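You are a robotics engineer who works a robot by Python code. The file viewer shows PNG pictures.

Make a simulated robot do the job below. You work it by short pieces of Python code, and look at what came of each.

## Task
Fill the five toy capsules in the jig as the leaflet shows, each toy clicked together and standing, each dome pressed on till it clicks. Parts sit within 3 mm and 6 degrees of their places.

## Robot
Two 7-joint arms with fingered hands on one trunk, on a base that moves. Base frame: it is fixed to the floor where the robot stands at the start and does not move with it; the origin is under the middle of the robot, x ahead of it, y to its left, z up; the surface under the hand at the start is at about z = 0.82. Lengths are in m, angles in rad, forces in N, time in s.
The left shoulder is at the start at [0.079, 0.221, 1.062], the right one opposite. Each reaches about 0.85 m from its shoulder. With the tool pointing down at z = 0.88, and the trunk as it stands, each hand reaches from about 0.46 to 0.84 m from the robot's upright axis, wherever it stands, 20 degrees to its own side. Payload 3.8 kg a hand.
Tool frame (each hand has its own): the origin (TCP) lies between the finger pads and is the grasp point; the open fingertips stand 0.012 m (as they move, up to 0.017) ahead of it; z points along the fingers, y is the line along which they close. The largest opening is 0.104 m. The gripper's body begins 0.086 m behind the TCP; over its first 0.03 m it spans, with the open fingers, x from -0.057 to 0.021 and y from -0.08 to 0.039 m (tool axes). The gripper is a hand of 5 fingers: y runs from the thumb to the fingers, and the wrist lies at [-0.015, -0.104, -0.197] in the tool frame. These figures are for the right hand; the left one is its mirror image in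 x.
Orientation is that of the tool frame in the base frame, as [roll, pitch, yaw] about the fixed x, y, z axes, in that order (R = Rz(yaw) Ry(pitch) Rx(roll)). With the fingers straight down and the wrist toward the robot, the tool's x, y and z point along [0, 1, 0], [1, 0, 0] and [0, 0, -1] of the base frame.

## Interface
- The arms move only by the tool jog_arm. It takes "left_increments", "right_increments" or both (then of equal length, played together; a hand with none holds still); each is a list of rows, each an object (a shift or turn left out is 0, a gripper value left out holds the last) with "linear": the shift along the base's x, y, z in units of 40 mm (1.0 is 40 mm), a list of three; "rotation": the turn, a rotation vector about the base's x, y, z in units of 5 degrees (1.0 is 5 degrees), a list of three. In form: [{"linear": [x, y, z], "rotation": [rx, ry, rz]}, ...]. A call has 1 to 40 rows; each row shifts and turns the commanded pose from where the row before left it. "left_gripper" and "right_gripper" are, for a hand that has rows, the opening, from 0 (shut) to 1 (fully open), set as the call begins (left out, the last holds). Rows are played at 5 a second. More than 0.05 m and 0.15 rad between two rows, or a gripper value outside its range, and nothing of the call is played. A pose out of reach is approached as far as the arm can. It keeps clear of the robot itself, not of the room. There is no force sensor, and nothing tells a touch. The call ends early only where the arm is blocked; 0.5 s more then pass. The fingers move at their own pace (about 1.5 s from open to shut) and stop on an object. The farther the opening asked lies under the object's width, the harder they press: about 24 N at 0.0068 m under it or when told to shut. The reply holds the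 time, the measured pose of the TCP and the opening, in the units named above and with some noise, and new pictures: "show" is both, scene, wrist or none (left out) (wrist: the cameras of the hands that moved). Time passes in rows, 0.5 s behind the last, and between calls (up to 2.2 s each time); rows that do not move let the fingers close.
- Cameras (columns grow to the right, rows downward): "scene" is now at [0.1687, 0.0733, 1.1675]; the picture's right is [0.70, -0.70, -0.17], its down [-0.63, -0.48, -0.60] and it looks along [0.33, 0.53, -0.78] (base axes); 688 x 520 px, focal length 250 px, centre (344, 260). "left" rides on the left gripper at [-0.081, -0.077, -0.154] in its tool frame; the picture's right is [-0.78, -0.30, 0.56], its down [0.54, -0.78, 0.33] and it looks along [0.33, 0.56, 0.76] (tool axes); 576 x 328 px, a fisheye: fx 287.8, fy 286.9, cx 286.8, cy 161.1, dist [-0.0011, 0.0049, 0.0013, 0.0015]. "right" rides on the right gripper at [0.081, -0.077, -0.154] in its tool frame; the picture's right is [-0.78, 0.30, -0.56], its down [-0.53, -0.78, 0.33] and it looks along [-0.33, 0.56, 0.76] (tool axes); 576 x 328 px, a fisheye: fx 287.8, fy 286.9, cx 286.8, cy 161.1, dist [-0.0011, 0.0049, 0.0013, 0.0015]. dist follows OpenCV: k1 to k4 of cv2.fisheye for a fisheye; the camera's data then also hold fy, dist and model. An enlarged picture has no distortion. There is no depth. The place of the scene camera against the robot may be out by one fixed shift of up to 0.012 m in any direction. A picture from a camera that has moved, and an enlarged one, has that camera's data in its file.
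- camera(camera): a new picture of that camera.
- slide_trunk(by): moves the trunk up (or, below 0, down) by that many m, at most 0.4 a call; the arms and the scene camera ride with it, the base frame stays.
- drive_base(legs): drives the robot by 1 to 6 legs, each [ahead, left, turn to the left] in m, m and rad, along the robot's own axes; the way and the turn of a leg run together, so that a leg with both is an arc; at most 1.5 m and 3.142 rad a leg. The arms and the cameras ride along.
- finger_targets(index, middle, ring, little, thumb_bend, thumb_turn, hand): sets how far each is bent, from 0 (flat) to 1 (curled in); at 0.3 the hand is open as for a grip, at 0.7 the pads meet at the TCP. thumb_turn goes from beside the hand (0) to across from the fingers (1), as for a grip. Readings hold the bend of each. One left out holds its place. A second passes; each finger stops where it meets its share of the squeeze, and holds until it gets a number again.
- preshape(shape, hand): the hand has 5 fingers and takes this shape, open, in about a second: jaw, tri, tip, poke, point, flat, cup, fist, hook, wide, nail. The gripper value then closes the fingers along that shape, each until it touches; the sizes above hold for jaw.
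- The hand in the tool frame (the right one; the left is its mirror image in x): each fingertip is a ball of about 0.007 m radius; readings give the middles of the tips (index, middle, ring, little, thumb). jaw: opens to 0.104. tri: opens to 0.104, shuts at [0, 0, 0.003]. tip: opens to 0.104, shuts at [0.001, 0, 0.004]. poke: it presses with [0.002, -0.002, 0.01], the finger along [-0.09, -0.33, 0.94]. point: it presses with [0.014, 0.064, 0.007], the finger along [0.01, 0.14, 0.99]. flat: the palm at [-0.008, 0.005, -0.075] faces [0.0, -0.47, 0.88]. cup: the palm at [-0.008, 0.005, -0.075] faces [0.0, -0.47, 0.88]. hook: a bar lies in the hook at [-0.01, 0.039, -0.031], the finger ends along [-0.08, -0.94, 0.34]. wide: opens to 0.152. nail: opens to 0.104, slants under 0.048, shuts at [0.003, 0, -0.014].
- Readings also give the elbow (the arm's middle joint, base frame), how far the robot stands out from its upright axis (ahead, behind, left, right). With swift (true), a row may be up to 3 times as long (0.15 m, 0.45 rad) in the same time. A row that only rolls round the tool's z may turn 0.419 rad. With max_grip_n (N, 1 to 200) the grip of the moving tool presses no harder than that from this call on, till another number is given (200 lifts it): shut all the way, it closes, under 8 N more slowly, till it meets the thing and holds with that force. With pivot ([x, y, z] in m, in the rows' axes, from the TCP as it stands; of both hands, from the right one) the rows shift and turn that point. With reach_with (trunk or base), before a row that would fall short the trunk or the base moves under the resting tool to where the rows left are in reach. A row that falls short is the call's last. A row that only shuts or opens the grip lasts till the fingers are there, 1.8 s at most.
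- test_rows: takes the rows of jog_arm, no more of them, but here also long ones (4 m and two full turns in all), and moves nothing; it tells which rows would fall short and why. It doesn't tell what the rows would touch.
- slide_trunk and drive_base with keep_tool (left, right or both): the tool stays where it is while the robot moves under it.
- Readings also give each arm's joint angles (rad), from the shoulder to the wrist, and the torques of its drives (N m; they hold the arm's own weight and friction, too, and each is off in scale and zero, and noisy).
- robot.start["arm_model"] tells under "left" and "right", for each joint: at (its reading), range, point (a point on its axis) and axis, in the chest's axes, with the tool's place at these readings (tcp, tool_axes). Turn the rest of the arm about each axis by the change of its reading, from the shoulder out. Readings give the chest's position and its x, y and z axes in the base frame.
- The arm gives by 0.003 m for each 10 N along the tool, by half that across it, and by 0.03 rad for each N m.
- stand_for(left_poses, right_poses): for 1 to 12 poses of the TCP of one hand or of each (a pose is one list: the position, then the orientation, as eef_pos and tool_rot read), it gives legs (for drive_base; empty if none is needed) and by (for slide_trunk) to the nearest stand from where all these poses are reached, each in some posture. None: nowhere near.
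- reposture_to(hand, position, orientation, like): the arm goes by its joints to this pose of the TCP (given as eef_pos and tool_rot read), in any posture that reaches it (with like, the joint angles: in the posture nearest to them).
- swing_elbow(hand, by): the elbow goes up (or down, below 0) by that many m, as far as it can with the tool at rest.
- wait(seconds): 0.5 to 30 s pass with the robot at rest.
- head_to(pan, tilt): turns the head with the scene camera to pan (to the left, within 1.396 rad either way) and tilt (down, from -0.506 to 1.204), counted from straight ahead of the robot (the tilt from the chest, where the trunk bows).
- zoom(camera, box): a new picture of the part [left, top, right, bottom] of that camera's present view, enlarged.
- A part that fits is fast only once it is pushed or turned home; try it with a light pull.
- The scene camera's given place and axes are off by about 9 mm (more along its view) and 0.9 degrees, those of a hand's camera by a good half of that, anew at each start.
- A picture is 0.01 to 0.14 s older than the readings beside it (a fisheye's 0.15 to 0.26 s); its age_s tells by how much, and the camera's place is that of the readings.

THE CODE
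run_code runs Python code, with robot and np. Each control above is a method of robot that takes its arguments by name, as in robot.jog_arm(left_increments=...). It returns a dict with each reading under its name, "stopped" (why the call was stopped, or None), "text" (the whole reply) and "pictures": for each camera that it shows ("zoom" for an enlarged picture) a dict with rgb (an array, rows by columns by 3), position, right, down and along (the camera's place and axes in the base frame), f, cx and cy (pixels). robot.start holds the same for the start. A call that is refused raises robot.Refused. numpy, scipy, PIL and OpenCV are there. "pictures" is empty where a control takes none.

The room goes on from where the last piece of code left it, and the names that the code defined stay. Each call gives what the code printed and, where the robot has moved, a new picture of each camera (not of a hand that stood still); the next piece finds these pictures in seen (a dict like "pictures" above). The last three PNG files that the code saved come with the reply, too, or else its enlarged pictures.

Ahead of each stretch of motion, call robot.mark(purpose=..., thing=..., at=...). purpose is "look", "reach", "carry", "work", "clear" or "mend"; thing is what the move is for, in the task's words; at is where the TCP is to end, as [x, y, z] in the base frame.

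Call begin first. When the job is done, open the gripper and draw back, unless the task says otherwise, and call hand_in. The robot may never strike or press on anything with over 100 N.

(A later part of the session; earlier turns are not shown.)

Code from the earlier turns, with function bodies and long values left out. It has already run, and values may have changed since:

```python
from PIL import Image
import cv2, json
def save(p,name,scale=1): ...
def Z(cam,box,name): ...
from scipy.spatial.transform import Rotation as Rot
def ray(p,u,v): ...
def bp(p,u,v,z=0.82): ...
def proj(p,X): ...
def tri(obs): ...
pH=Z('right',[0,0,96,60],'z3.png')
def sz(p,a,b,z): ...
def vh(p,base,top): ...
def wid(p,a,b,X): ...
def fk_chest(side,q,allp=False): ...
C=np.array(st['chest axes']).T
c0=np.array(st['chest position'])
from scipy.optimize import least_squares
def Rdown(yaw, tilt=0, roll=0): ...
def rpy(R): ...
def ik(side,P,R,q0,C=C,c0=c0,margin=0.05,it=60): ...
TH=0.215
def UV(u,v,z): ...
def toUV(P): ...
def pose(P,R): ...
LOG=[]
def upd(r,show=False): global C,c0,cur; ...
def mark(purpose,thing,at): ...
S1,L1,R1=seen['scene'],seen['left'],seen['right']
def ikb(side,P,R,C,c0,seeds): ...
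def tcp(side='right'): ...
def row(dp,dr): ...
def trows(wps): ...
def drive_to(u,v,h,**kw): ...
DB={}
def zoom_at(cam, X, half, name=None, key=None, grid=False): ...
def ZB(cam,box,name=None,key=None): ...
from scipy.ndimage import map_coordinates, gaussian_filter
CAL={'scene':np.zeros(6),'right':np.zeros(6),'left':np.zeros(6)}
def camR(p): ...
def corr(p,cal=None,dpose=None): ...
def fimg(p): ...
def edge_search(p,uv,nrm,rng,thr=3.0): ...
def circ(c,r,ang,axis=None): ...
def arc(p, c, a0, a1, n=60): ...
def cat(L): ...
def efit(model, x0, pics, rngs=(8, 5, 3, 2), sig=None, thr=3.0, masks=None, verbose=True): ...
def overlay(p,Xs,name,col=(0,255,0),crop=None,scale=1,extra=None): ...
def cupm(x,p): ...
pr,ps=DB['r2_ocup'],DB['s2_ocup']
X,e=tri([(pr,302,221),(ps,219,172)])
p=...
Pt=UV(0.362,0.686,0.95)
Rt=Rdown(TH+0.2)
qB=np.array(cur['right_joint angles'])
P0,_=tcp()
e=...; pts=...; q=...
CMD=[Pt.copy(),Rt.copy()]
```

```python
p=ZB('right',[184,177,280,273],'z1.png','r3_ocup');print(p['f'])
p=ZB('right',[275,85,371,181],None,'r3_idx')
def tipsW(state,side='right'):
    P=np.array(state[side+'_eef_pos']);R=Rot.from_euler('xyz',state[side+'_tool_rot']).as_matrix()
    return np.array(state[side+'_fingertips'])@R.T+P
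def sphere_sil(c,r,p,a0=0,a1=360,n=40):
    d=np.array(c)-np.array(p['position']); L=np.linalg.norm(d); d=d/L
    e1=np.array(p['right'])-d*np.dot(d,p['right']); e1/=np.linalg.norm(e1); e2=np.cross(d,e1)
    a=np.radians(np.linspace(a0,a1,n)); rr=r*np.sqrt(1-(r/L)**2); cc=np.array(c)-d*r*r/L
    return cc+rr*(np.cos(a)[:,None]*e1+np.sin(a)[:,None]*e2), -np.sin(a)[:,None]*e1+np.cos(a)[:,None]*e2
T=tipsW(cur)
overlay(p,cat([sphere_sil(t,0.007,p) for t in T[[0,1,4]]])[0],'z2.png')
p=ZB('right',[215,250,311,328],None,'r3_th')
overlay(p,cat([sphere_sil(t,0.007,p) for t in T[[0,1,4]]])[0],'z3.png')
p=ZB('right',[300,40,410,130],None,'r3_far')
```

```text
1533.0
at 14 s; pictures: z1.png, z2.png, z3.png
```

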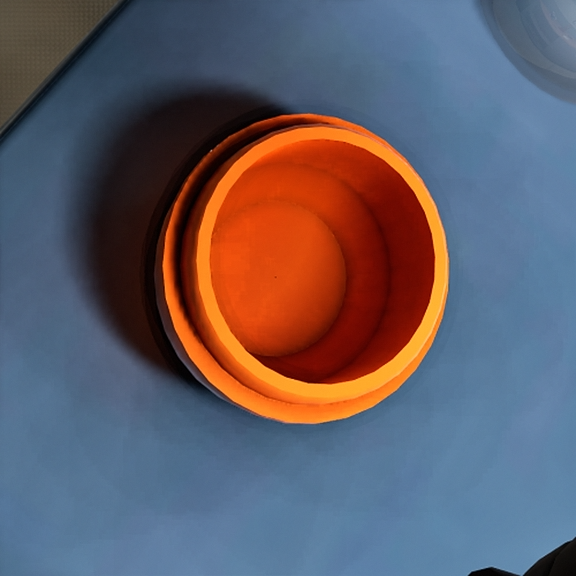

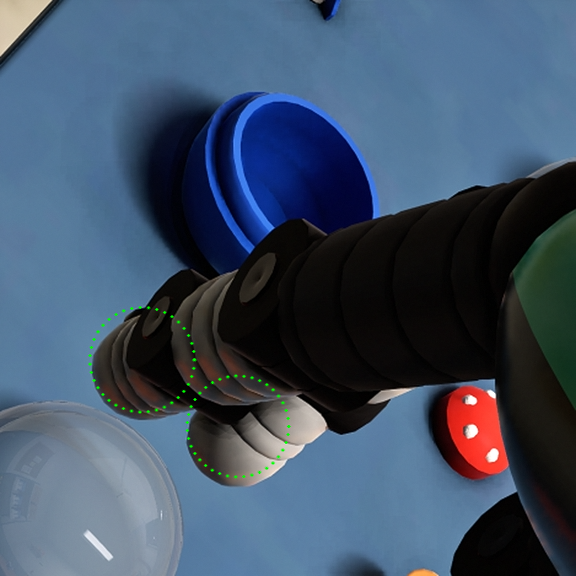

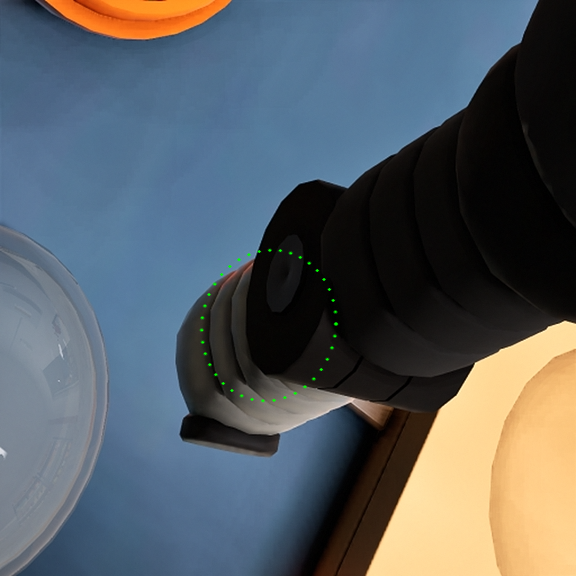

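```python
p=ZB('scene',[300,245,414,331],'z1.png','s3_jigL')
p=ZB('scene',[380,235,494,321],'z2.png','s3_jigR')
p=ZB('right',[90,250,200,328],'z3.png','r3_corner')
p=ZB('scene',[225,310,339,396],None,'s3_corner')
p=ZB('scene',[490,220,604,306],None,'s3_right')
```

```text
at 14 s; pictures: z1.png, z2.png, z3.png
```

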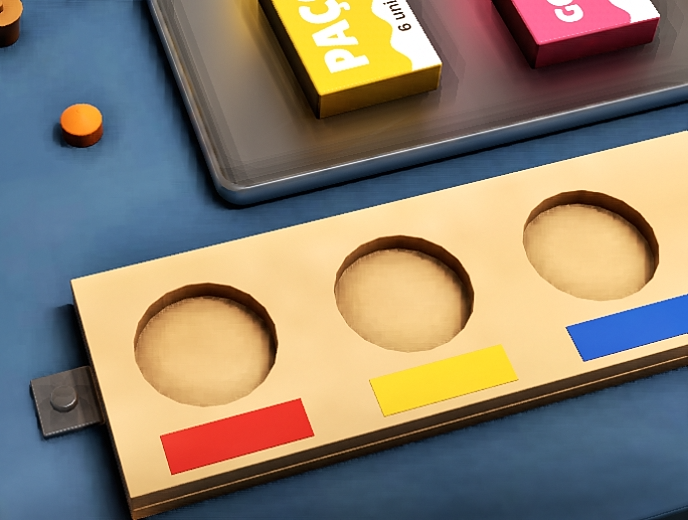

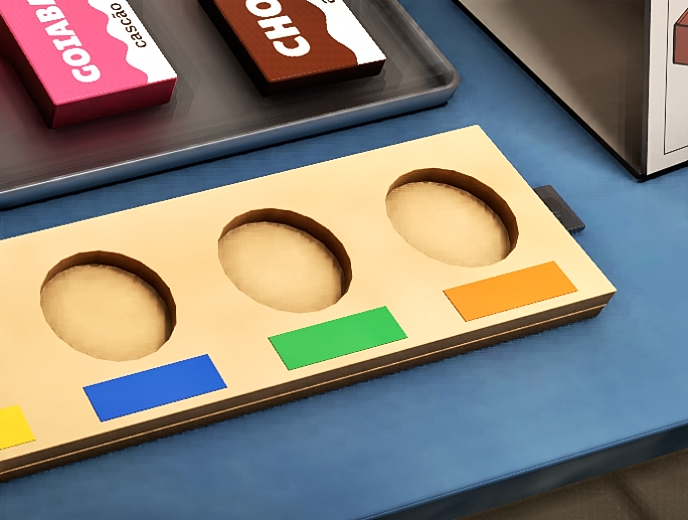

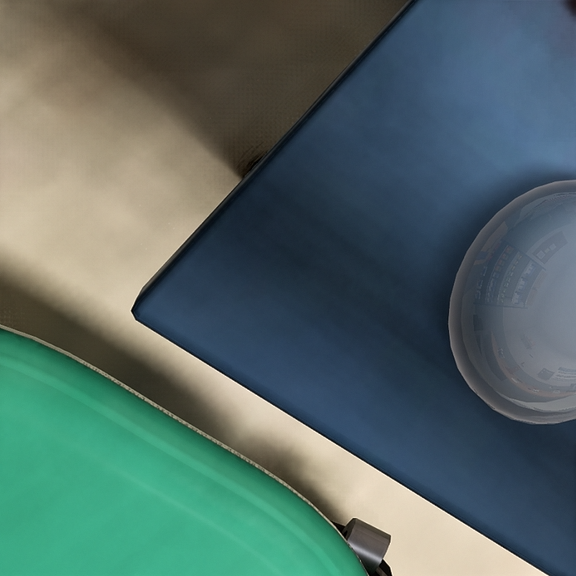

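```python
def tagp(p,cam,idx,state): p['cam']=cam;p['idx']=idx;p['state']=state; return p
ST0={k:v for k,v in robot.start.items() if k not in('pictures','arm_model')}
DB['r0_far']=tagp(pH,'right',-1,ST0); DB['r1']=tagp(R1,'right',0,LOG[0])
OBS=[]  # (key, point name, u, v, sigma_px)
def ring_obs(key,name,uv,radii,z=0.84,arcs=None,rngs=(8,5,3,2),add=True,sg=0.6):
    p=DB[key]; pc=corr(p); c=bp(pc,*uv,z)
    def m(x,pp): return cat([circ(x[:3],r*x[3],arc(pp,x[:3],*(arcs or (0,354)))) for r in radii])
    x=efit(m,[*c,1.0],[p],rngs=rngs,sig=[1,1,1e-6,0.05],verbose=False)
    u,v=proj(pc,x[:3])[0]; e=np.concatenate([((proj(pc,m(x,pc)[0])-mm)*n).sum(1)[ok] for mm,n,ok in efit.obs])
    print(key,name,round(u,1),round(v,1),'scale',x[3].round(3),'in',(np.abs(e)<1).mean().round(2))
    if add: OBS.append((key,name,u,v,sg))
    return x
CR=[0.0216,0.0241]
for key,name,uv in [('r2_ocup','cup_o',(302,221)),('s2_ocup','cup_o',(219,172)),('r3_ocup','cup_o',(322,260)),('r2_toys','cup_b',(215,75)),('s2_toys','cup_b',(198,238)),('r3_idx','cup_b',(305,180)),('s2_far','cup_y',(223,191)),('s2_far','cup_r',(386,165)),('s2_far','cup_g',(613,118)),('r0_far','cup_r',(193,441))]:
    ring_obs(key,name,uv,CR)
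ring_obs('r2_toys','cake',(326,314),[0.0103],z=0.83,rngs=(5,3,2)); ring_obs('s2_toys','cake',(433,312),[0.0103],z=0.83,rngs=(5,3,2))
ring_obs('r2_far','rocket',(91,267),[0.0088],z=0.83,rngs=(4,3,2)); ring_obs('s2_toys','rocket',(135,132),[0.0088],z=0.83,rngs=(4,3,2))
save(DB['r3_far'],'z1.png'); 
```

```text
r2_ocup cup_o 306.9 220.3 scale 1.001 in 0.89
s2_ocup cup_o 218.7 170.7 scale 1.026 in 0.9
r3_ocup cup_o 327.6 258.2 scale 1.024 in 0.68
r2_toys cup_b 216.9 75.5 scale 1.013 in 0.98
s2_toys cup_b 194.6 237.3 scale 0.972 in 0.7
r3_idx cup_b 305.1 179.2 scale 0.985 in 0.8
s2_far cup_y 221.7 190.7 scale 0.97 in 0.74
s2_far cup_r 382.1 165.0 scale 0.974 in 0.73
s2_far cup_g 611.2 117.3 scale 0.975 in 0.71
r0_far cup_r 195.8 439.7 scale 1.014 in 0.88
r2_toys cake 325.7 314.1 scale 1.02 in 1.0
s2_toys cake 433.0 312.3 scale 1.04 in 1.0
r2_far rocket 91.8 267.7 scale 0.988 in 0.98
s2_toys rocket 135.8 131.9 scale 1.007 in 1.0
at 14 s; pictures: z1.png
```

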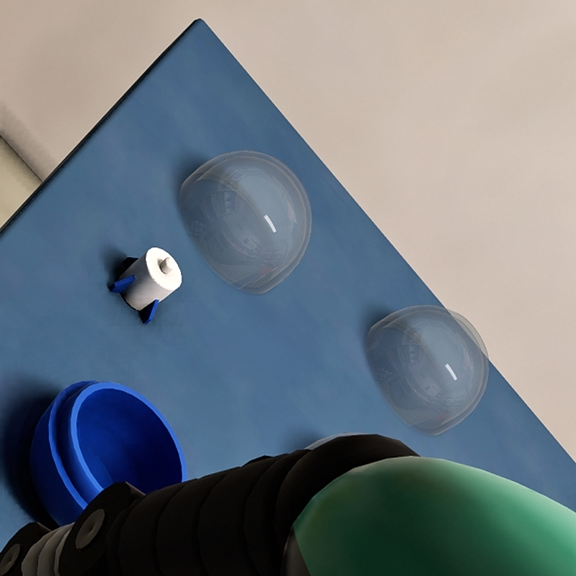

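```python
def gimg(p,s=1.0):
    k='_g%.1f'%s
    if k not in p:
        im=p['rgb'].astype(np.float32)
        p[k]=(gaussian_filter(im,(s,s,0),order=(0,1,0)),gaussian_filter(im,(s,s,0),order=(1,0,0)))
    return p[k]
def coarse(p,pc,X,T,c,rng=14,scales=(0.97,0.985,1,1.015,1.03),clip=8):
    gx,gy=gimg(p); uv=proj(pc,X); t=proj(pc,X+1e-4*T)-uv; t/=np.linalg.norm(t,axis=1)[:,None]+1e-12; n=np.c_[-t[:,1],t[:,0]]
    cu=proj(pc,c)[0]; H,W=gx.shape[:2]; best=(-1,)
    d=np.arange(-rng,rng+1); DX,DY=np.meshgrid(d,d)
    for s in scales:
        q=cu+(uv-cu)*s
        ix=np.clip((q[None,None,:,0]+DX[...,None]).astype(int),0,W-1); iy=np.clip((q[None,None,:,1]+DY[...,None]).astype(int),0,H-1)
        g=np.linalg.norm(gx[iy,ix]*n[:,0:1]+gy[iy,ix]*n[:,1:2],axis=-1)
        sc=np.tanh(g/clip).mean(-1); k=np.unravel_index(sc.argmax(),sc.shape)
        if sc[k]>best[0]: best=(sc[k],cu+[DX[k],DY[k]],s)
    return best
def ring_obs(key,name,uv,radii,z=0.84,arcs=None,rng=12,add=True,sg=0.6,scales=(0.955,0.97,0.985,1,1.015,1.03,1.045),ov=None):
    p=DB[key]; pc=corr(p); c=bp(pc,*uv,z)
    def m(x,pp): return cat([circ(x[:3],r*x[3],arc(pp,x[:3],*(arcs or (0,354)))) for r in radii])
    sc,cu,s=coarse(p,pc,*m(np.r_[c,1],pc),c,rng,scales); c=bp(pc,*cu,z)
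    x=efit(m,[*c,s],[p],rngs=(3,2,2),sig=[1,1,1e-6,0.05],verbose=False)
    u,v=proj(pc,x[:3])[0]; e=np.concatenate([((proj(pc,m(x,pc)[0])-mm)*n).sum(1)[ok] for mm,n,ok in efit.obs])
    print(key,name,round(u,1),round(v,1),'scale',x[3].round(3),'in',(np.abs(e)<1).mean().round(2),'score',round(sc,2))
    if add: addobs(key,name,u,v,sg)
    if ov: overlay(p,m(x,pc)[0],ov)
    return x
def addobs(key,name,u,v,sg=0.7):
    global OBS
    OBS=[o for o in OBS if not(o[0]==key and o[1]==name)]+[(key,name,u,v,sg)]
for key,name,uv in [('r2_ocup','cup_o',(302,221)),('s2_ocup','cup_o',(219,172)),('r3_ocup','cup_o',(322,260)),('r2_toys','cup_b',(215,75)),('s2_toys','cup_b',(198,238)),('r3_idx','cup_b',(305,180)),('s2_far','cup_y',(223,191)),('s2_far','cup_r',(386,165)),('s2_far','cup_g',(613,118)),('r0_far','cup_r',(193,441))]:
    ring_obs(key,name,uv,CR)
ring_obs('r3_far','rocket',(164,268),[0.0088],z=0.83,rng=4)
def blob(key,uv,rad=6):
    im=DB[key]['rgb'].astype(float); u,v=int(uv[0]),int(uv[1]); w=im[v-rad:v+rad+1,u-rad:u+rad+1,1]; w=np.clip(w-0.5*(w.max()+w.min()),0,None)
    yy,xx=np.mgrid[-rad:rad+1,-rad:rad+1]; return u+0.5+(w*xx).sum()/w.sum(),v+0.5+(w*yy).sum()/w.sum()
addobs('r3_far','tab_BL',198,19,2); addobs('r3_corner','tab_FL',135,315,2)
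save(DB['s3_corner'],'z1.png')
def ba(verbose=True,extra=None):
    names=sorted({o[1] for o in OBS}); names=[n for n in names if len({(DB[o[0]]['cam'],DB[o[0]]['idx']) for o in OBS if o[1]==n})>1]
    ob=[o for o in OBS if o[1] in names]
    grp=sorted({(DB[o[0]]['cam'],DB[o[0]]['idx']) for o in ob}); cams=['scene','right','left']
    X0=[tri([(corr(DB[o[0]]),o[2],o[3]) for o in ob if o[1]==n])[0] for n in names]
    keys=sorted({o[0] for o in ob}); byk={k:[o for o in ob if o[0]==k] for k in keys}
    base={k:{a:b for a,b in DB[k].items() if a[0]!='_' and a!='rgb'} for k in keys}; Rk={k:camR(DB[k]) for k in keys}
    x0=np.r_[np.concatenate([CAL[c] for c in cams]),np.zeros(6*len(grp)),np.ravel(X0)]
    def res(x,det=False):
        out=[];D=[]; Xs=x[18+6*len(grp):].reshape(-1,3)
        for k in keys:
            p=base[k]; cal=x[6*cams.index(p['cam']):][:6]; dp=x[18+6*grp.index((p['cam'],p['idx'])):][:6]
            R=Rk[k]; pos=np.array(p['position'])+R@cal[:3]; R=R@Rot.from_rotvec(cal[3:]).as_matrix()
            piv=np.array(p['state'][p['cam']+'_eef_pos']) if p['cam']!='scene' else pos
            dR=Rot.from_rotvec(dp[3:]).as_matrix(); pos=piv+dR@(pos-piv)+dp[:3]; R=dR@R
            q=dict(p,position=pos,right=R[:,0],down=R[:,1],along=R[:,2]); o=byk[k]
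            e=(proj(q,Xs[[names.index(a[1]) for a in o]])-np.array([a[2:4] for a in o])); D+= [(k,a[1],ee) for a,ee in zip(o,e)]
            out.append((e/np.array([a[4] for a in o])[:,None]).ravel())
        if det: return D
        out.append(x[:18]/np.r_[[.008]*3,[.011]*3,[.004]*3,[.006]*3,[.004]*3,[.006]*3])
        out.append(x[18:18+6*len(grp)]/np.tile([.0007]*3+[.002]*3,len(grp)))
        if extra: out.append(extra(x[6:12],dict(zip(names,Xs))))
        return np.concatenate(out)
    s=least_squares(res,x0,x_scale=1e-3,loss='soft_l1',f_scale=2.0); x=s.x
    for i,c in enumerate(cams): CAL[c]=x[6*i:6*i+6].copy()
    cov=np.linalg.inv(s.jac.T@s.jac); sd=np.sqrt(np.diag(cov))
    PT=dict(zip(names,x[18+6*len(grp):].reshape(-1,3)))
    if verbose:
        print('cost',round(2*s.cost,1),'n',len(ob))
        for i,c in enumerate(cams[:2]): print(c,CAL[c],'sd',sd[6*i:6*i+6])
        for k,n,e in res(x,True):
            if np.abs(e).max()>1.5: print('  res',k,n,e.round(1))
        for n in names:
            if not n.startswith('lab'): print(n,toUV(PT[n]),sd[18+6*len(grp)+3*names.index(n):][:3])
    ba.dp={g:x[18+6*i:24+6*i] for i,g in enumerate(grp)}
    return PT
PT=ba()
```

```text
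r2_ocup cup_o 306.9 220.3 scale 1.001 in 0.89 score 0.96
s2_ocup cup_o 218.8 170.7 scale 1.026 in 0.9 score 0.98
r3_ocup cup_o 327.6 258.2 scale 1.024 in 0.69 score 0.95
r2_toys cup_b 216.9 75.5 scale 1.013 in 0.98 score 0.99
s2_toys cup_b 197.5 236.0 scale 1.024 in 0.96 score 0.98
r3_idx cup_b 308.7 179.5 scale 1.037 in 0.93 score 0.72
s2_far cup_y 224.1 191.0 scale 1.025 in 0.98 score 0.99
s2_far cup_r 384.4 165.1 scale 1.027 in 0.97 score 0.99
s2_far cup_g 613.3 117.3 scale 1.03 in 0.82 score 1.0
r0_far cup_r 195.8 439.7 scale 1.015 in 0.91 score 0.98
r3_far rocket 164.0 269.0 scale 1.021 in 0.98 score 1.0
cost 7.7 n 13
scene [ 0.0004  0.0002  0.0139  0.0054 -0.0019  0.0103] sd [0.005  0.0045 0.0047 0.0065 0.0073 0.0048]
right [ 0.0006  0.001  -0.0027 -0.0075 -0.0045 -0.0026] sd [0.0036 0.0036 0.004  0.0049 0.0049 0.0037]
cake [0.5236 0.5766 0.8361] [0.0046 0.0042 0.0045]
cup_b [0.5862 0.6667 0.8486] [0.0046 0.0044 0.0044]
cup_o [0.371  0.6847 0.8473] [0.0042 0.0037 0.0047]
cup_r [0.7816 0.3228 0.8521] [0.005  0.0053 0.0047]
rocket [0.6834 0.6896 0.8371] [0.0048 0.0048 0.0047]
at 14 s; pictures: z1.png
```

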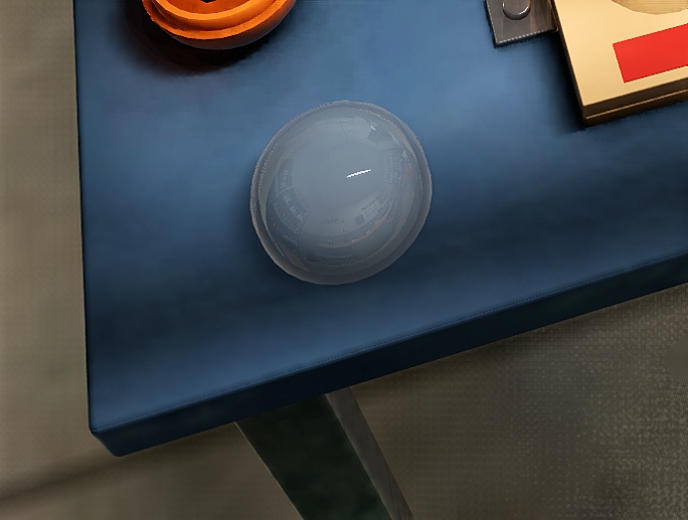

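```python
def toolpose(state,side='right'): return np.array(state[side+'_eef_pos']),Rot.from_euler('xyz',state[side+'_tool_rot']).as_matrix()
FOBS=[]
def tip_obs(key,fi,uv,a0,a1,r=0.007,ov=None):
    p=DB[key]; pc=corr(p); T=tipsW(p['state'])[fi]; o,d=ray(pc,*uv); L=np.linalg.norm(T-o); c=o+d*L
    e1=np.cross(d,[0,0,1]);e1/=np.linalg.norm(e1);e2=np.cross(d,e1)
    m=lambda x,pp: sphere_sil(c+e1*x[0]+e2*x[1],x[2],pp,a0,a1)
    x=efit(m,[0,0,r],[p],rngs=(8,5,3,2),sig=[1,1,0.0003]); cc=c+e1*x[0]+e2*x[1]
    print(key,fi,proj(pc,cc)[0],'pred',proj(pc,T)[0],'r',x[2])
    if ov: overlay(p,m(x,pc)[0],ov,crop=(uv[0]-120,uv[1]-120,uv[0]+120,uv[1]+120),scale=2)
    return proj(pc,cc)[0]
a=tip_obs('r3_idx',0,(143,363),70,220,ov='z1.png')
b=tip_obs('r3_idx',1,(238,436),50,210,ov='z2.png')
c=tip_obs('r3_th',4,(258,348),140,235,r=0.008,ov='z3.png')
```

```text
fit n 43 med 0.2 in1px 0.88
r3_idx 0 [143.2652 369.1199] pred [144.1812 341.3796] r 0.006911771763645919
fit n 43 med 0.23 in1px 0.98
r3_idx 1 [237.5502 437.3465] pred [238.7967 407.6891] r 0.0069863582509587215
fit n 43 med 0.25 in1px 0.91
r3_th 4 [250.1517 353.6321] pred [271.4446 286.187 ] r 0.007724615963199867
at 14 s; pictures: z1.png, z2.png, z3.png
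```

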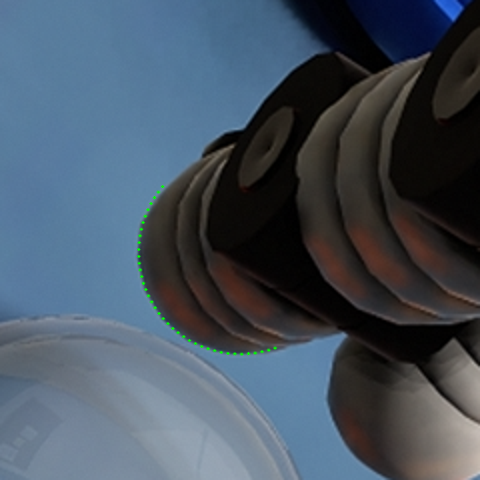

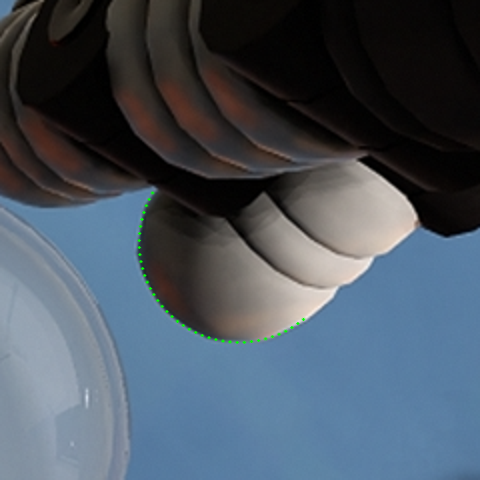

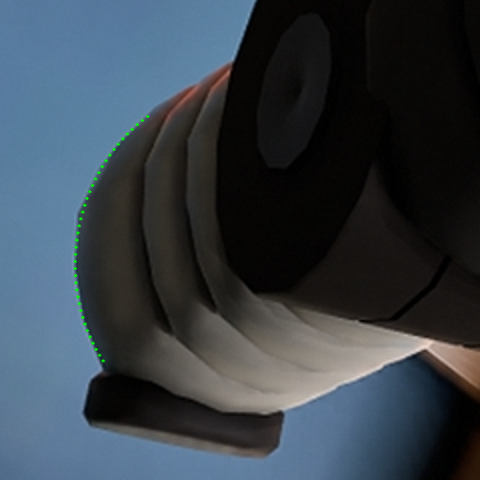

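```python
FOBS=[('r3_idx',0,a,6),('r3_idx',1,b,6),('r3_th',4,c,9)]
# nominal camera in tool frame
ts=[];Rs=[]
for k in ('r0_far','r1','r2_ocup','r3_ocup'):
    p=DB[k];P,R=toolpose(p['state']); ts.append(R.T@(np.array(p['position'])-P)); Rs.append(R.T@camR(p))
TC_t=np.mean(ts,0); TC_R=Rot.from_matrix(Rs).mean().as_matrix(); print(np.array(ts),TC_R)
def cam_tool(p,cal=None):
    cal=CAL['right'] if cal is None else cal
    R=TC_R@Rot.from_rotvec(cal[3:]).as_matrix(); q={a:b for a,b in p.items()}
    q.update(position=TC_t+TC_R@cal[:3],right=R[:,0],down=R[:,1],along=R[:,2],fixed=True); return q
def fextra(cal,PT):
    return np.concatenate([(proj(cam_tool(DB[k],cal),DB[k]['state']['right_fingertips'][fi])[0]-uv)/s for k,fi,uv,s in FOBS])
addobs('s3_corner','tab_FL',93,430,2)
PT=ba(extra=fextra); print(fextra(CAL['right'],PT))
print(cam_tool(DB['r3_idx'])['position'])
```

```text
[[ 0.0812 -0.0764 -0.153 ]
 [ 0.0827 -0.077  -0.1525]
 [ 0.0813 -0.0773 -0.1549]
 [ 0.0818 -0.0774 -0.1545]] [[-0.7764 -0.5346 -0.3338]
 [ 0.2959 -0.7768  0.5559]
 [-0.5565  0.3328  0.7613]]
cost 11.8 n 15
scene [-0.0011 -0.0021  0.019   0.0054 -0.0049  0.0099] sd [0.0045 0.0036 0.003  0.0055 0.0067 0.0046]
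right [ 0.0019 -0.0026  0.0017 -0.005  -0.0077 -0.0025] sd [0.0011 0.0011 0.0017 0.0044 0.0047 0.003 ]
cake [0.5299 0.5783 0.8336] [0.0023 0.0016 0.0026]
cup_b [0.5925 0.6685 0.8463] [0.0022 0.0016 0.0023]
cup_o [0.3769 0.686  0.8449] [0.0017 0.0011 0.003 ]
cup_r [0.7882 0.3249 0.8497] [0.0025 0.003  0.0025]
rocket [0.6898 0.6917 0.8347] [0.0025 0.0019 0.0026]
tab_FL [0.2428 0.7402 0.8159] [0.0015 0.0012 0.005 ]
[-0.5285  0.1139 -0.0724 -0.0846  0.8579 -0.3175]
[ 0.0811 -0.0735 -0.1543]
at 14 s; pictures: none, as the robot has not moved
```

```python
from scipy.spatial.transform import Slerp
def plan(wps,step=0.035,rstep=0.11,blend=0.02,last=None,start=None):
    """wps: list of (P,R). smooth rows through the way points, eased at both ends"""
    P0,R0_=start or CMD
    Ps=[np.array(P0)]+[np.array(w[0],float) for w in wps]; Rs=[R0_]+[w[1] for w in wps]
    seg=[max(np.linalg.norm(Ps[i+1]-Ps[i])/step,Rot.from_matrix(Rs[i+1]@Rs[i].T).magnitude()/rstep,1e-6) for i in range(len(wps))]
    S=np.r_[0,np.cumsum(seg)]; L=S[-1]
    # speed profile (in rows of full speed)
    n=max(1,int(np.ceil(L+ (1.6 if L>1 else 0.0))))
    w=np.ones(n)
    if n>=3: w[0]=0.45; w[-1]=0.3; w[-2]=min(w[-2],0.7)
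    s=np.cumsum(w)/w.sum()*L
    sl=Slerp(S,Rot.from_matrix(Rs)); out=[]
    for x in s:
        x=min(x,L); out.append((np.array([np.interp(x,S,[p[k] for p in Ps]) for k in range(3)]),sl(x).as_matrix()))
    return out
def torows(path,start=None):
    P,R=start or CMD; rows=[]
    for p,r in path: rows.append(row(p-P,Rot.from_matrix(r@R.T).as_rotvec())); P,R=p,r
    return rows
def line(P1,R1=None,step=0.008,start=None):
    P0,R0_=start or CMD; R1=R0_ if R1 is None else R1; n=max(1,int(np.ceil(np.linalg.norm(P1-P0)/step-1e-6)),int(np.ceil(Rot.from_matrix(R1@R0_.T).magnitude()/0.1)))
    sl=Slerp([0,1],Rot.from_matrix([R0_,R1])); return [(P0+(P1-P0)*k/n,sl(k/n).as_matrix()) for k in range(1,n+1)]
def campose(cam='right'):
    p=robot.camera(camera=cam)['pictures'][cam]; R=camR(p)@TC_R.T
    return np.array(p['position'])-R@TC_t,R
def play(path,grip=None,test=True,hold=0,quiet=False,**kw):
    global CMD
    rows=torows(path)+[row([0,0,0],[0,0,0])]*hold
    if test and path:
        t=robot.test_rows(right_increments=rows)
        if not t['text'].startswith('every row'): print('NOT PLAYED:',t['text'][:400]); raise RuntimeError('out of reach')
    a=dict(right_increments=rows,**kw)
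    if grip is not None: a['right_gripper']=float(np.clip(grip/0.104,0,1))
    r=upd(robot.jog_arm(**a))
    if path: CMD=[path[-1][0].copy(),path[-1][1].copy()]
    LOG[-1]['cmd']=(CMD[0].copy(),CMD[1].copy())
    P,R=tcp(); Pc,Rc=campose(); LOG[-1]['camtcp']=(Pc,Rc)
    if not quiet: print('t',r['time_s'],'cmd',toUV(CMD[0]),'rd-cmd',(toUV(P-CMD[0])*1e3).round(1),'cam-cmd',(toUV(Pc-CMD[0])*1e3).round(1),'rot',(Rot.from_matrix(R@CMD[1].T).as_rotvec()*1e3).round(0),(Rot.from_matrix(Rc@CMD[1].T).as_rotvec()*1e3).round(0),'w',r['right_grip_width'])
    if r.get('stopped'): print(r['text'][:300]); raise RuntimeError('stopped')
    return r
def tips(): print('tips',(np.array(cur['right_fingertips'])[[0,1,4]]*1e3).round(1).tolist(),'bend',cur['right_bend'])
Pg=PT['cup_o'].copy(); Pg[2]=0.885
r=play(plan([(Pg,CMD[1])],step=0.02),grip=0.076); tips()
p=zoom_at('right',PT['cup_o'],55,'z1.png','r4_ocup')
p=zoom_at('scene',PT['cup_o'],43,'z2.png','s4_ocup')
```

```text
t 15.2 cmd [0.3769 0.686  0.885 ] rd-cmd [-1.  -0.  -0.3] cam-cmd [ 1.1 -0.3 -1.6] rot [ 2.  3. -2.] [ 2.  3. -1.] w 0.0736
tips [[9.3, 44.3, 4.4], [-9.3, 45.1, 4.0], [-0.3, -46.6, 3.3]] bend [0.41, 0.41, 0.95, 0.96, 0.43, 0.99]
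at 15 s; pictures: scene, right, z1.png, z2.png
```

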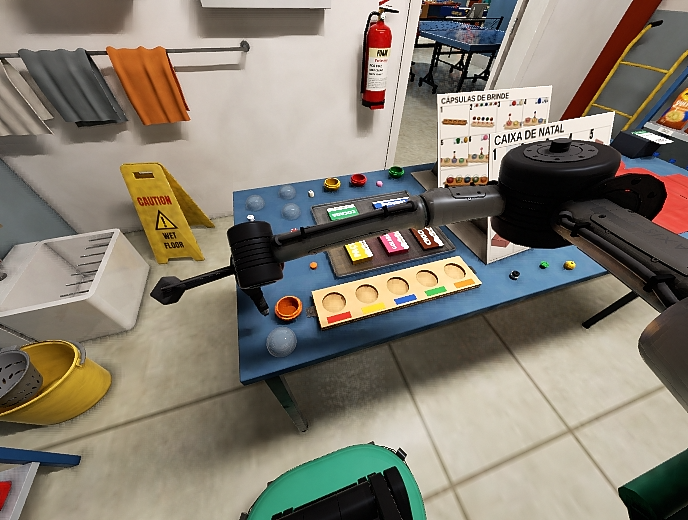

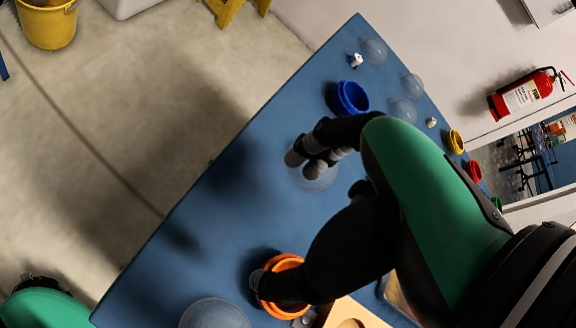

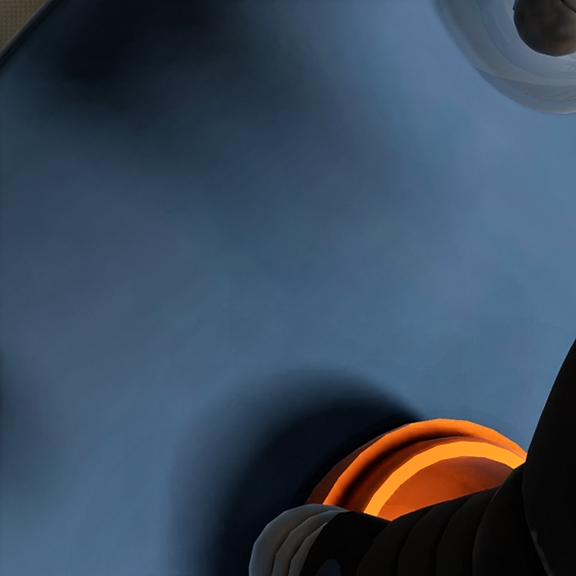

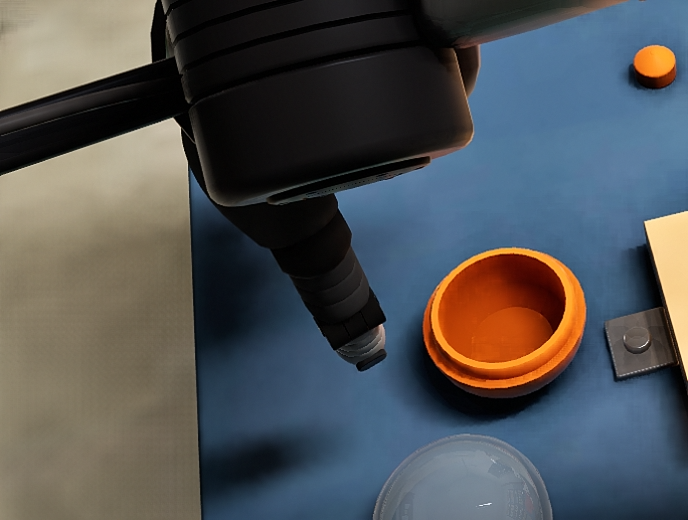

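```python
p=ZB('right',[235,240,331,328],'z1.png','r4_ocup')
p=ZB('scene',[245,280,359,366],'z2.png','s4_ocup')
p=ZB('right',[320,40,420,130],None,'r4_left')
p=ZB('right',[410,105,520,215],'z3.png','r4_far')
for k,n in (('r4_left','cup_b'),('r4_far','cup_r')):
    ring_obs(k,n,proj(corr(DB[k]),PT[n])[0],CR,z=PT[n][2],rng=14); print(proj(corr(DB[k]),PT[n])[0])
ring_obs('r4_left','rocket',proj(corr(DB['r4_left']),PT['rocket'])[0],[0.0088],z=0.834,rng=8); print(proj(corr(DB['r4_left']),PT['rocket'])[0])
```

```text
r4_left cup_b 191.3 376.4 scale 0.999 in 0.95 score 0.98
[191.847 378.455]
r4_far cup_r 306.1 328.9 scale 0.975 in 0.75 score 1.0
[310.8093 331.5419]
r4_left rocket 209.2 169.0 scale 0.98 in 0.75 score 0.99
[209.8597 171.5958]
at 15 s; pictures: z1.png, z2.png, z3.png
```

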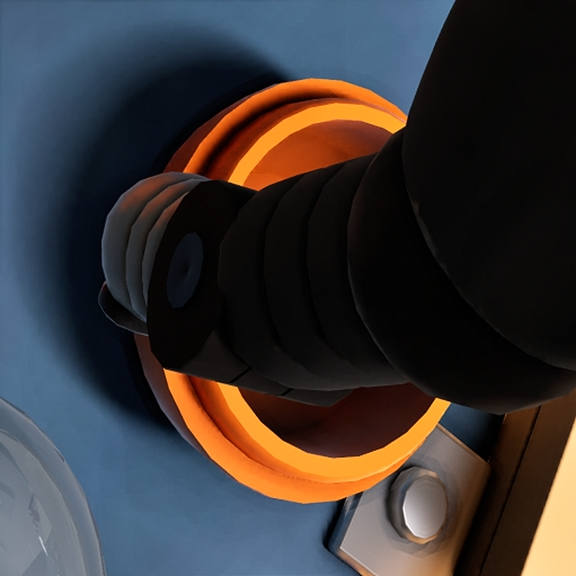

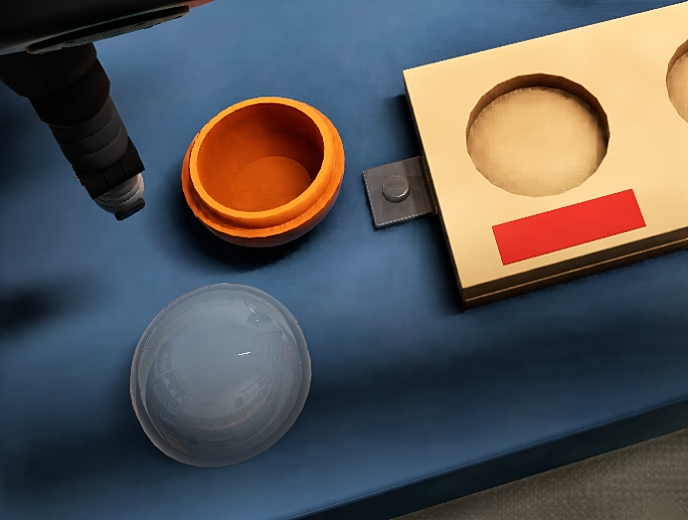

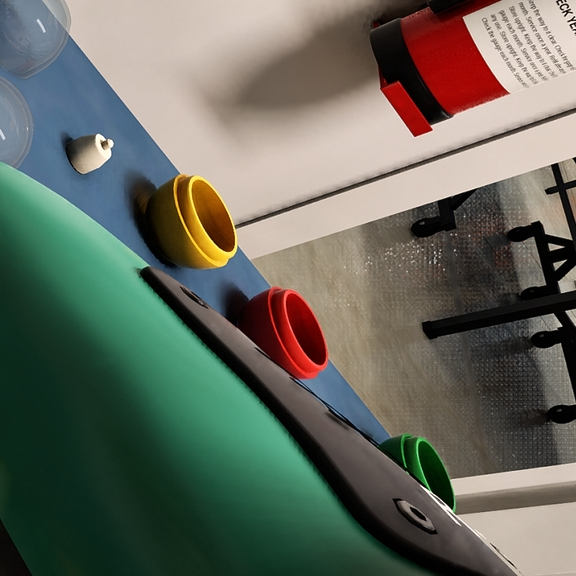

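```python
ring_obs('r4_ocup','cup_o2',(335,285),CR,z=0.846,rng=20,ov='z1.png')
ring_obs('s4_ocup','cup_o2',(260,154),CR,z=0.846)
ring_obs('r4_far','cup_y',(212,217),CR,z=0.848,rng=6,sg=1)
ring_obs('r4_far','cup_r',(305,328),CR,z=0.848,rng=6,sg=1)
for k in ('s2_ocup','s3_jigL','s4_ocup'): print(DB[k]['position'],DB[k]['along'])
for k,uvs in {'s3_jigL':[(161,435.5),(300.5,398.5),(314,435.5),(172,475)],'s4_ocup':[(492.5,225.5),(631.5,189.5),(645.5,226),(503,264.5)]}.items():
    for i,uv in enumerate(uvs): addobs(k,'lab0_%d'%i,*uv,1)
OBS=[o for o in OBS if not o[1].startswith('lab')]
PT=ba(extra=fextra)
print('dome5',toUV(bp(corr(DB['s4_ocup']),221,378,0.825)))
```

```text
r4_ocup cup_o2 347.8 282.6 scale 0.99 in 0.62 score 0.55
s4_ocup cup_o2 260.8 155.7 scale 0.995 in 0.94 score 0.98
r4_far cup_y 213.5 215.6 scale 0.984 in 0.75 score 1.0
r4_far cup_r 306.1 328.9 scale 0.983 in 0.73 score 1.0
[-0.0871  0.6129  1.3059] [ 0.6617 -0.0768 -0.7458]
[-0.087   0.6129  1.3053] [ 0.6614 -0.077  -0.7461]
[-0.0873  0.613   1.3062] [ 0.6619 -0.0769 -0.7456]
cost 12.9 n 22
scene [-0.0009 -0.0021  0.0194  0.0054 -0.0056  0.0114] sd [0.0035 0.0029 0.0028 0.0045 0.0056 0.0035]
right [ 0.0016 -0.0028  0.0017 -0.006  -0.0063 -0.0019] sd [0.0009 0.001  0.0017 0.0039 0.0035 0.0024]
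cake [0.5294 0.5785 0.8343] [0.0022 0.0013 0.0022]
cup_b [0.5919 0.6686 0.8471] [0.0021 0.0012 0.0018]
cup_o [0.3768 0.6862 0.8456] [0.0017 0.0009 0.0026]
cup_o2 [0.3543 0.6341 0.8459] [0.0018 0.0017 0.0034]
cup_r [0.7894 0.3246 0.8486] [0.0019 0.0026 0.002 ]
cup_y [0.7878 0.4192 0.8485] [0.0025 0.0023 0.0021]
rocket [0.689  0.6916 0.8358] [0.0023 0.0014 0.0019]
tab_FL [0.2431 0.7404 0.8165] [0.0014 0.0011 0.0047]
dome5 [0.2896 0.6601 0.825 ]
at 15 s; pictures: z1.png
```

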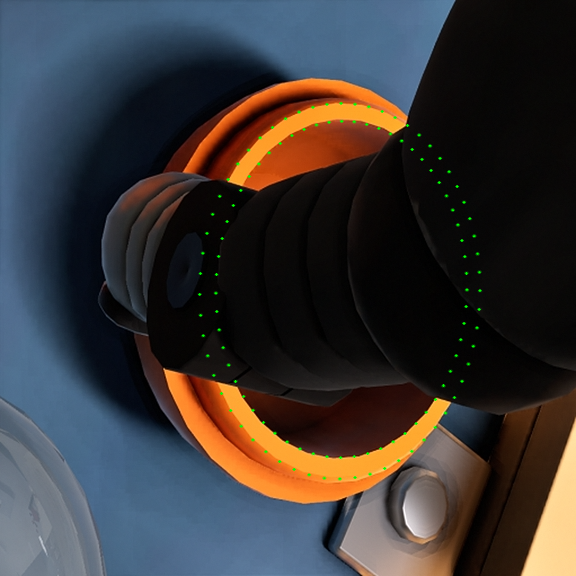

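```python
Pg=PT['cup_o2'].copy(); Rg=Rdown(TH+0.3)
mark('reach','orange capsule cup',[Pg[0],Pg[1],0.844])
w1=np.r_[Pg[:2],0.878]; w2=np.r_[Pg[:2],0.844]
path=plan([(w1,Rg)],step=0.025); path+=line(w2,start=path[-1],step=0.012)
r=play(path); tips()
p=zoom_at('right',PT['cup_o2'],60,'z1.png','r5_ocup')
p=zoom_at('scene',PT['cup_o2'],43,'z2.png','s5_ocup')
```

```text
t 17.0 cmd [0.3543 0.6341 0.844 ] rd-cmd [ 0.7  0.3 -2. ] cam-cmd [ 0.1  0.3 -2.2] rot [ 3.  2. -6.] [ 3.  2. -5.] w 0.0743
tips [[9.3, 44.3, 4.4], [-9.3, 45.1, 4.0], [-0.3, -46.6, 3.3]] bend [0.41, 0.41, 0.95, 0.96, 0.42, 0.99]
at 17 s; pictures: scene, right, z1.png, z2.png
```

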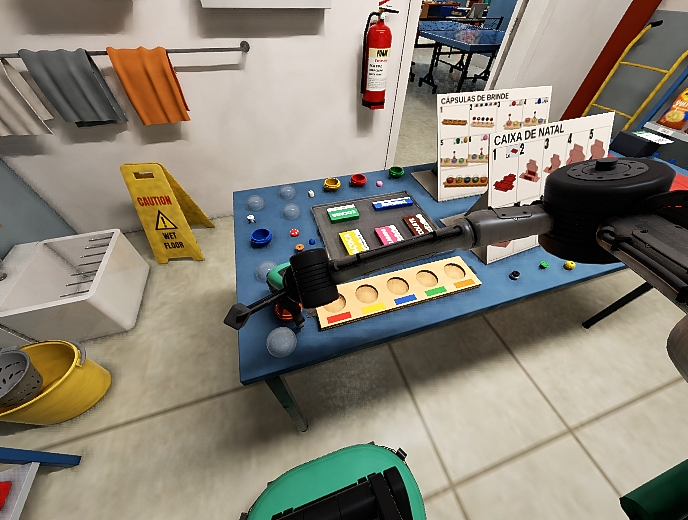

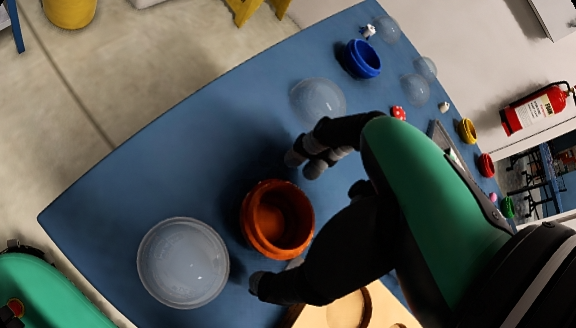

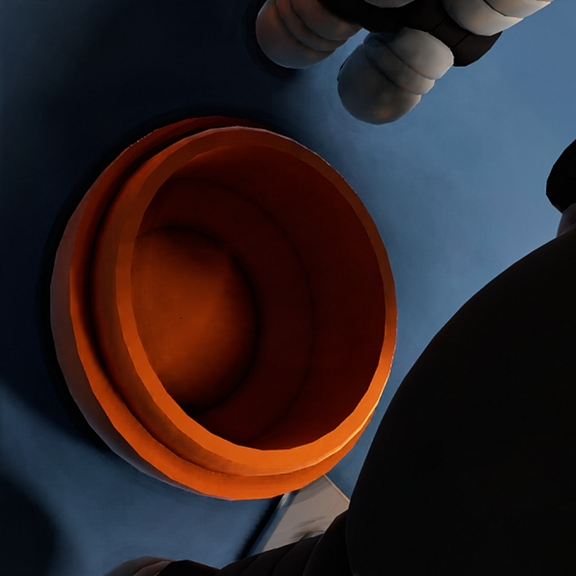

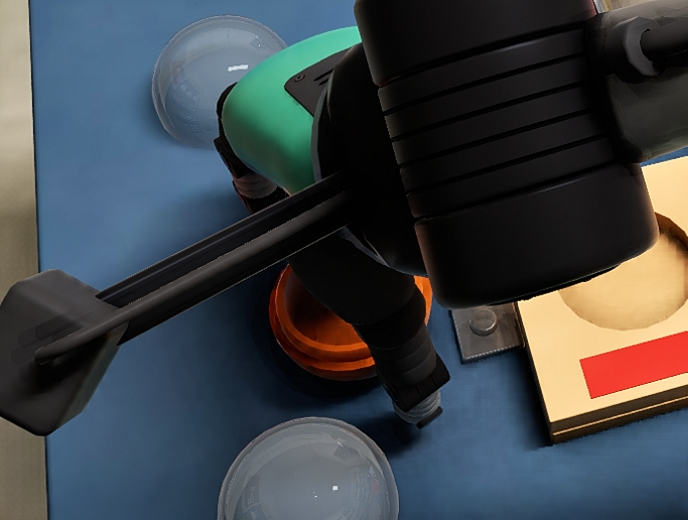

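```python
p=DB['r5_ocup']; pc=corr(p)
x=ring_obs('r5_ocup','cup_o2',proj(pc,PT['cup_o2'])[0],CR,z=0.846,rng=20)
ZB('right',[330,10,450,130],None,'r5_left'); ZB('right',[430,105,530,225],None,'r5_far')
for k,n,rr in (('r5_left','cup_b',CR),('r5_far','cup_r',CR),('r5_far','cup_y',CR),('r5_left','rocket',[0.0087])):
    ring_obs(k,n,proj(corr(DB[k]),PT[n])[0],rr,z=PT[n][2],rng=7,sg=0.8); print(proj(corr(DB[k]),PT[n])[0])
ZB('right',[265,125,345,200],None,'r5_idx'); ZB('right',[230,255,300,325],None,'r5_th')
for k,fi,a0,a1,rr in (('r5_idx',0,60,220,0.007),('r5_idx',1,30,200,0.007),('r5_th',4,150,260,0.008)):
    pc=corr(DB[k]); uv=tip_obs(k,fi,proj(pc,tipsW(cur)[fi])[0],a0,a1,r=rr,ov='z%d.png'%fi); FOBS.append((k,fi,uv,6 if fi<4 else 9))
PT=ba(extra=fextra); print(fextra(CAL['right'],PT).round(1))
def cupm2(x,p):
    cx,cy,zr,ri,ro,rs,ds,rf,df=x; c=np.array([cx,cy,zr])
    return cat([circ(c,ri,arc(p,c,0,354)),circ(c,ro,arc(p,c,0,354)),circ(c-[0,0,ds],rs,arc(p,c,-110,110)),circ(c-[0,0,df],rf,arc(p,c,110,250,30))])
for k,n in (('r5_ocup','cup_o2'),('r3_ocup','cup_o')):
    x=efit(cupm2,[*PT[n],0.0213,0.0238,0.0277,0.006,0.0147,0.025],[DB[k]],sig=[1,1,1e-5,1,1,1,1,1,1]); print(x)
P,R=tcp(); print('cup in tool',R.T@(PT['cup_o2']-P))
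```

```text
r5_ocup cup_o2 265.7 291.3 scale 0.983 in 0.67 score 0.83
r5_left cup_b 162.0 277.2 scale 1.027 in 0.65 score 0.83
[169.0642 270.8273]
r5_far cup_r 296.9 282.0 scale 0.961 in 0.74 score 0.98
[305.7342 279.9639]
r5_far cup_y 199.7 147.6 scale 0.964 in 0.77 score 0.99
[208.0688 145.2362]
r5_left rocket 180.9 157.7 scale 0.982 in 0.76 score 0.89
[189.4516 154.4406]
fit n 43 med 0.12 in1px 0.98
r5_idx 0 [200.617 264.062] pred [197.2911 261.142 ] r 0.0065517952223100515
fit n 43 med 0.43 in1px 0.93
r5_idx 1 [330.6153 351.3898] pred [336.1401 347.8936] r 0.006853669425469064
fit n 43 med 0.32 in1px 0.84
r5_th 4 [266.1162 205.4688] pred [278.2747 209.4317] r 0.006923449088241061
cost 36.7 n 27
scene [ 0.0011 -0.0013  0.0193  0.0052 -0.0093  0.0119] sd [0.0034 0.0027 0.0026 0.0042 0.0055 0.0034]
right [ 0.0015 -0.0026  0.0011 -0.0055 -0.006  -0.0027] sd [0.0007 0.0009 0.0013 0.0038 0.0031 0.0022]
  res r5_left cup_b [-1.9 -1.3]
cake [0.53   0.5782 0.8328] [0.0019 0.001  0.0019]
cup_b [0.5925 0.6686 0.8459] [0.0018 0.001  0.0015]
cup_o [0.3766 0.6861 0.8443] [0.0014 0.0007 0.0022]
cup_o2 [0.353  0.6352 0.8464] [0.0014 0.0009 0.0024]
cup_r [0.7889 0.3249 0.8481] [0.0017 0.0023 0.0017]
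cup_y [0.7877 0.4193 0.8479] [0.0021 0.002  0.0017]
rocket [0.6896 0.692  0.8348] [0.0019 0.0012 0.0016]
tab_FL [0.2423 0.7404 0.8161] [0.0012 0.0009 0.0042]
[-0.5  0.1 -0.1 -0.2  1.1 -0.7 -1.2 -0.   0.3 -0.1  0.9  0.6]
fit n 114 med 0.61 in1px 0.69
[0.2095 0.696  0.8464 0.0214 0.0235 0.0269 0.0072 0.0147 0.0274]
fit n 217 med 0.22 in1px 0.9
[0.2217 0.7506 0.8443 0.0218 0.0241 0.0279 0.0061 0.0144 0.0237]
cup in tool [ 0.0014 -0.0017 -0.0044]
at 17 s; pictures: z0.png, z1.png, z4.png
```

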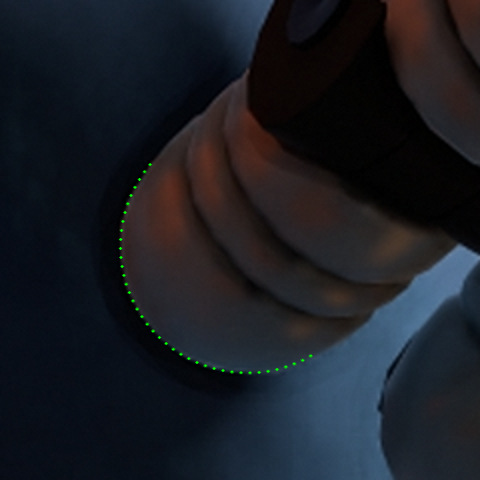

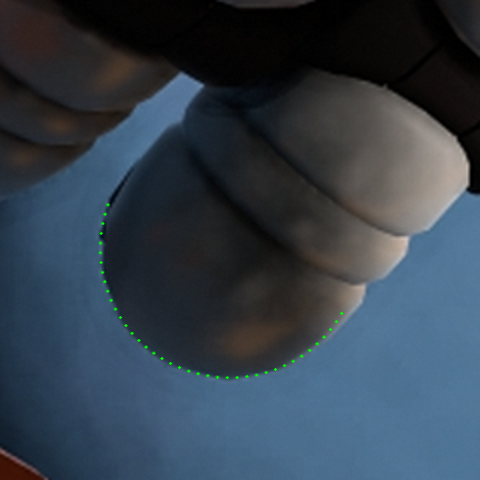

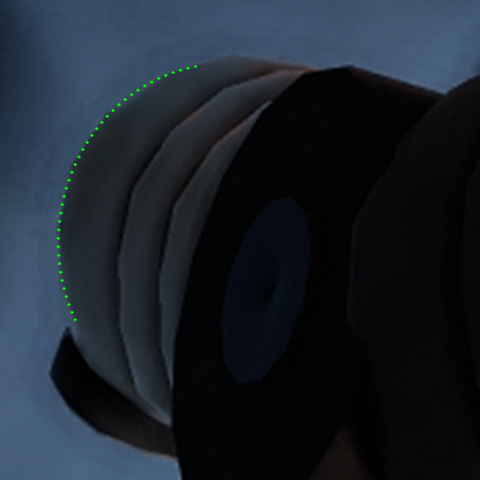

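```python
def limg(p): return 100*np.log(p['rgb'].astype(np.float32)+20)
def fimg(p):
    if '_fl' not in p: p['_fl']=gaussian_filter(limg(p),(0.8,0.8,0))
    return p['_fl']
def gimg(p,s=1.0):
    k='_gl%.1f'%s
    if k not in p:
        im=limg(p); p[k]=(gaussian_filter(im,(s,s,0),order=(0,1,0)),gaussian_filter(im,(s,s,0),order=(1,0,0)))
    return p[k]
def bright(p,g=0.55):
    q=dict(p); q['rgb']=(255*(p['rgb']/255.)**g).astype(np.uint8); return q
p=DB['r5_ocup']; pc=corr(p)
x=efit(cupm2,[*PT['cup_o2'],0.0216,0.0241,0.0279,0.006,0.0145,0.024],[p],sig=[1,1,1,1e-5,1e-5,1e-4,1e-4,1,1],thr=2); print(x,toUV(x[:3]),proj(pc,x[:3]))
overlay(bright(p),cupm2(x,pc)[0],'z1.png',crop=(30,90,430,520),scale=2)
p=zoom_at('right',UV(0.29,0.66,0.83),60,'z2.png','r5_dome')
```

```text
fit n 161 med 0.43 in1px 0.74
[0.2096 0.6958 0.8458 0.0216 0.0241 0.0279 0.009  0.0139 0.025 ] [0.3533 0.6351 0.8458] [[276.9358 287.5377]]
at 17 s; pictures: z1.png, z2.png
```

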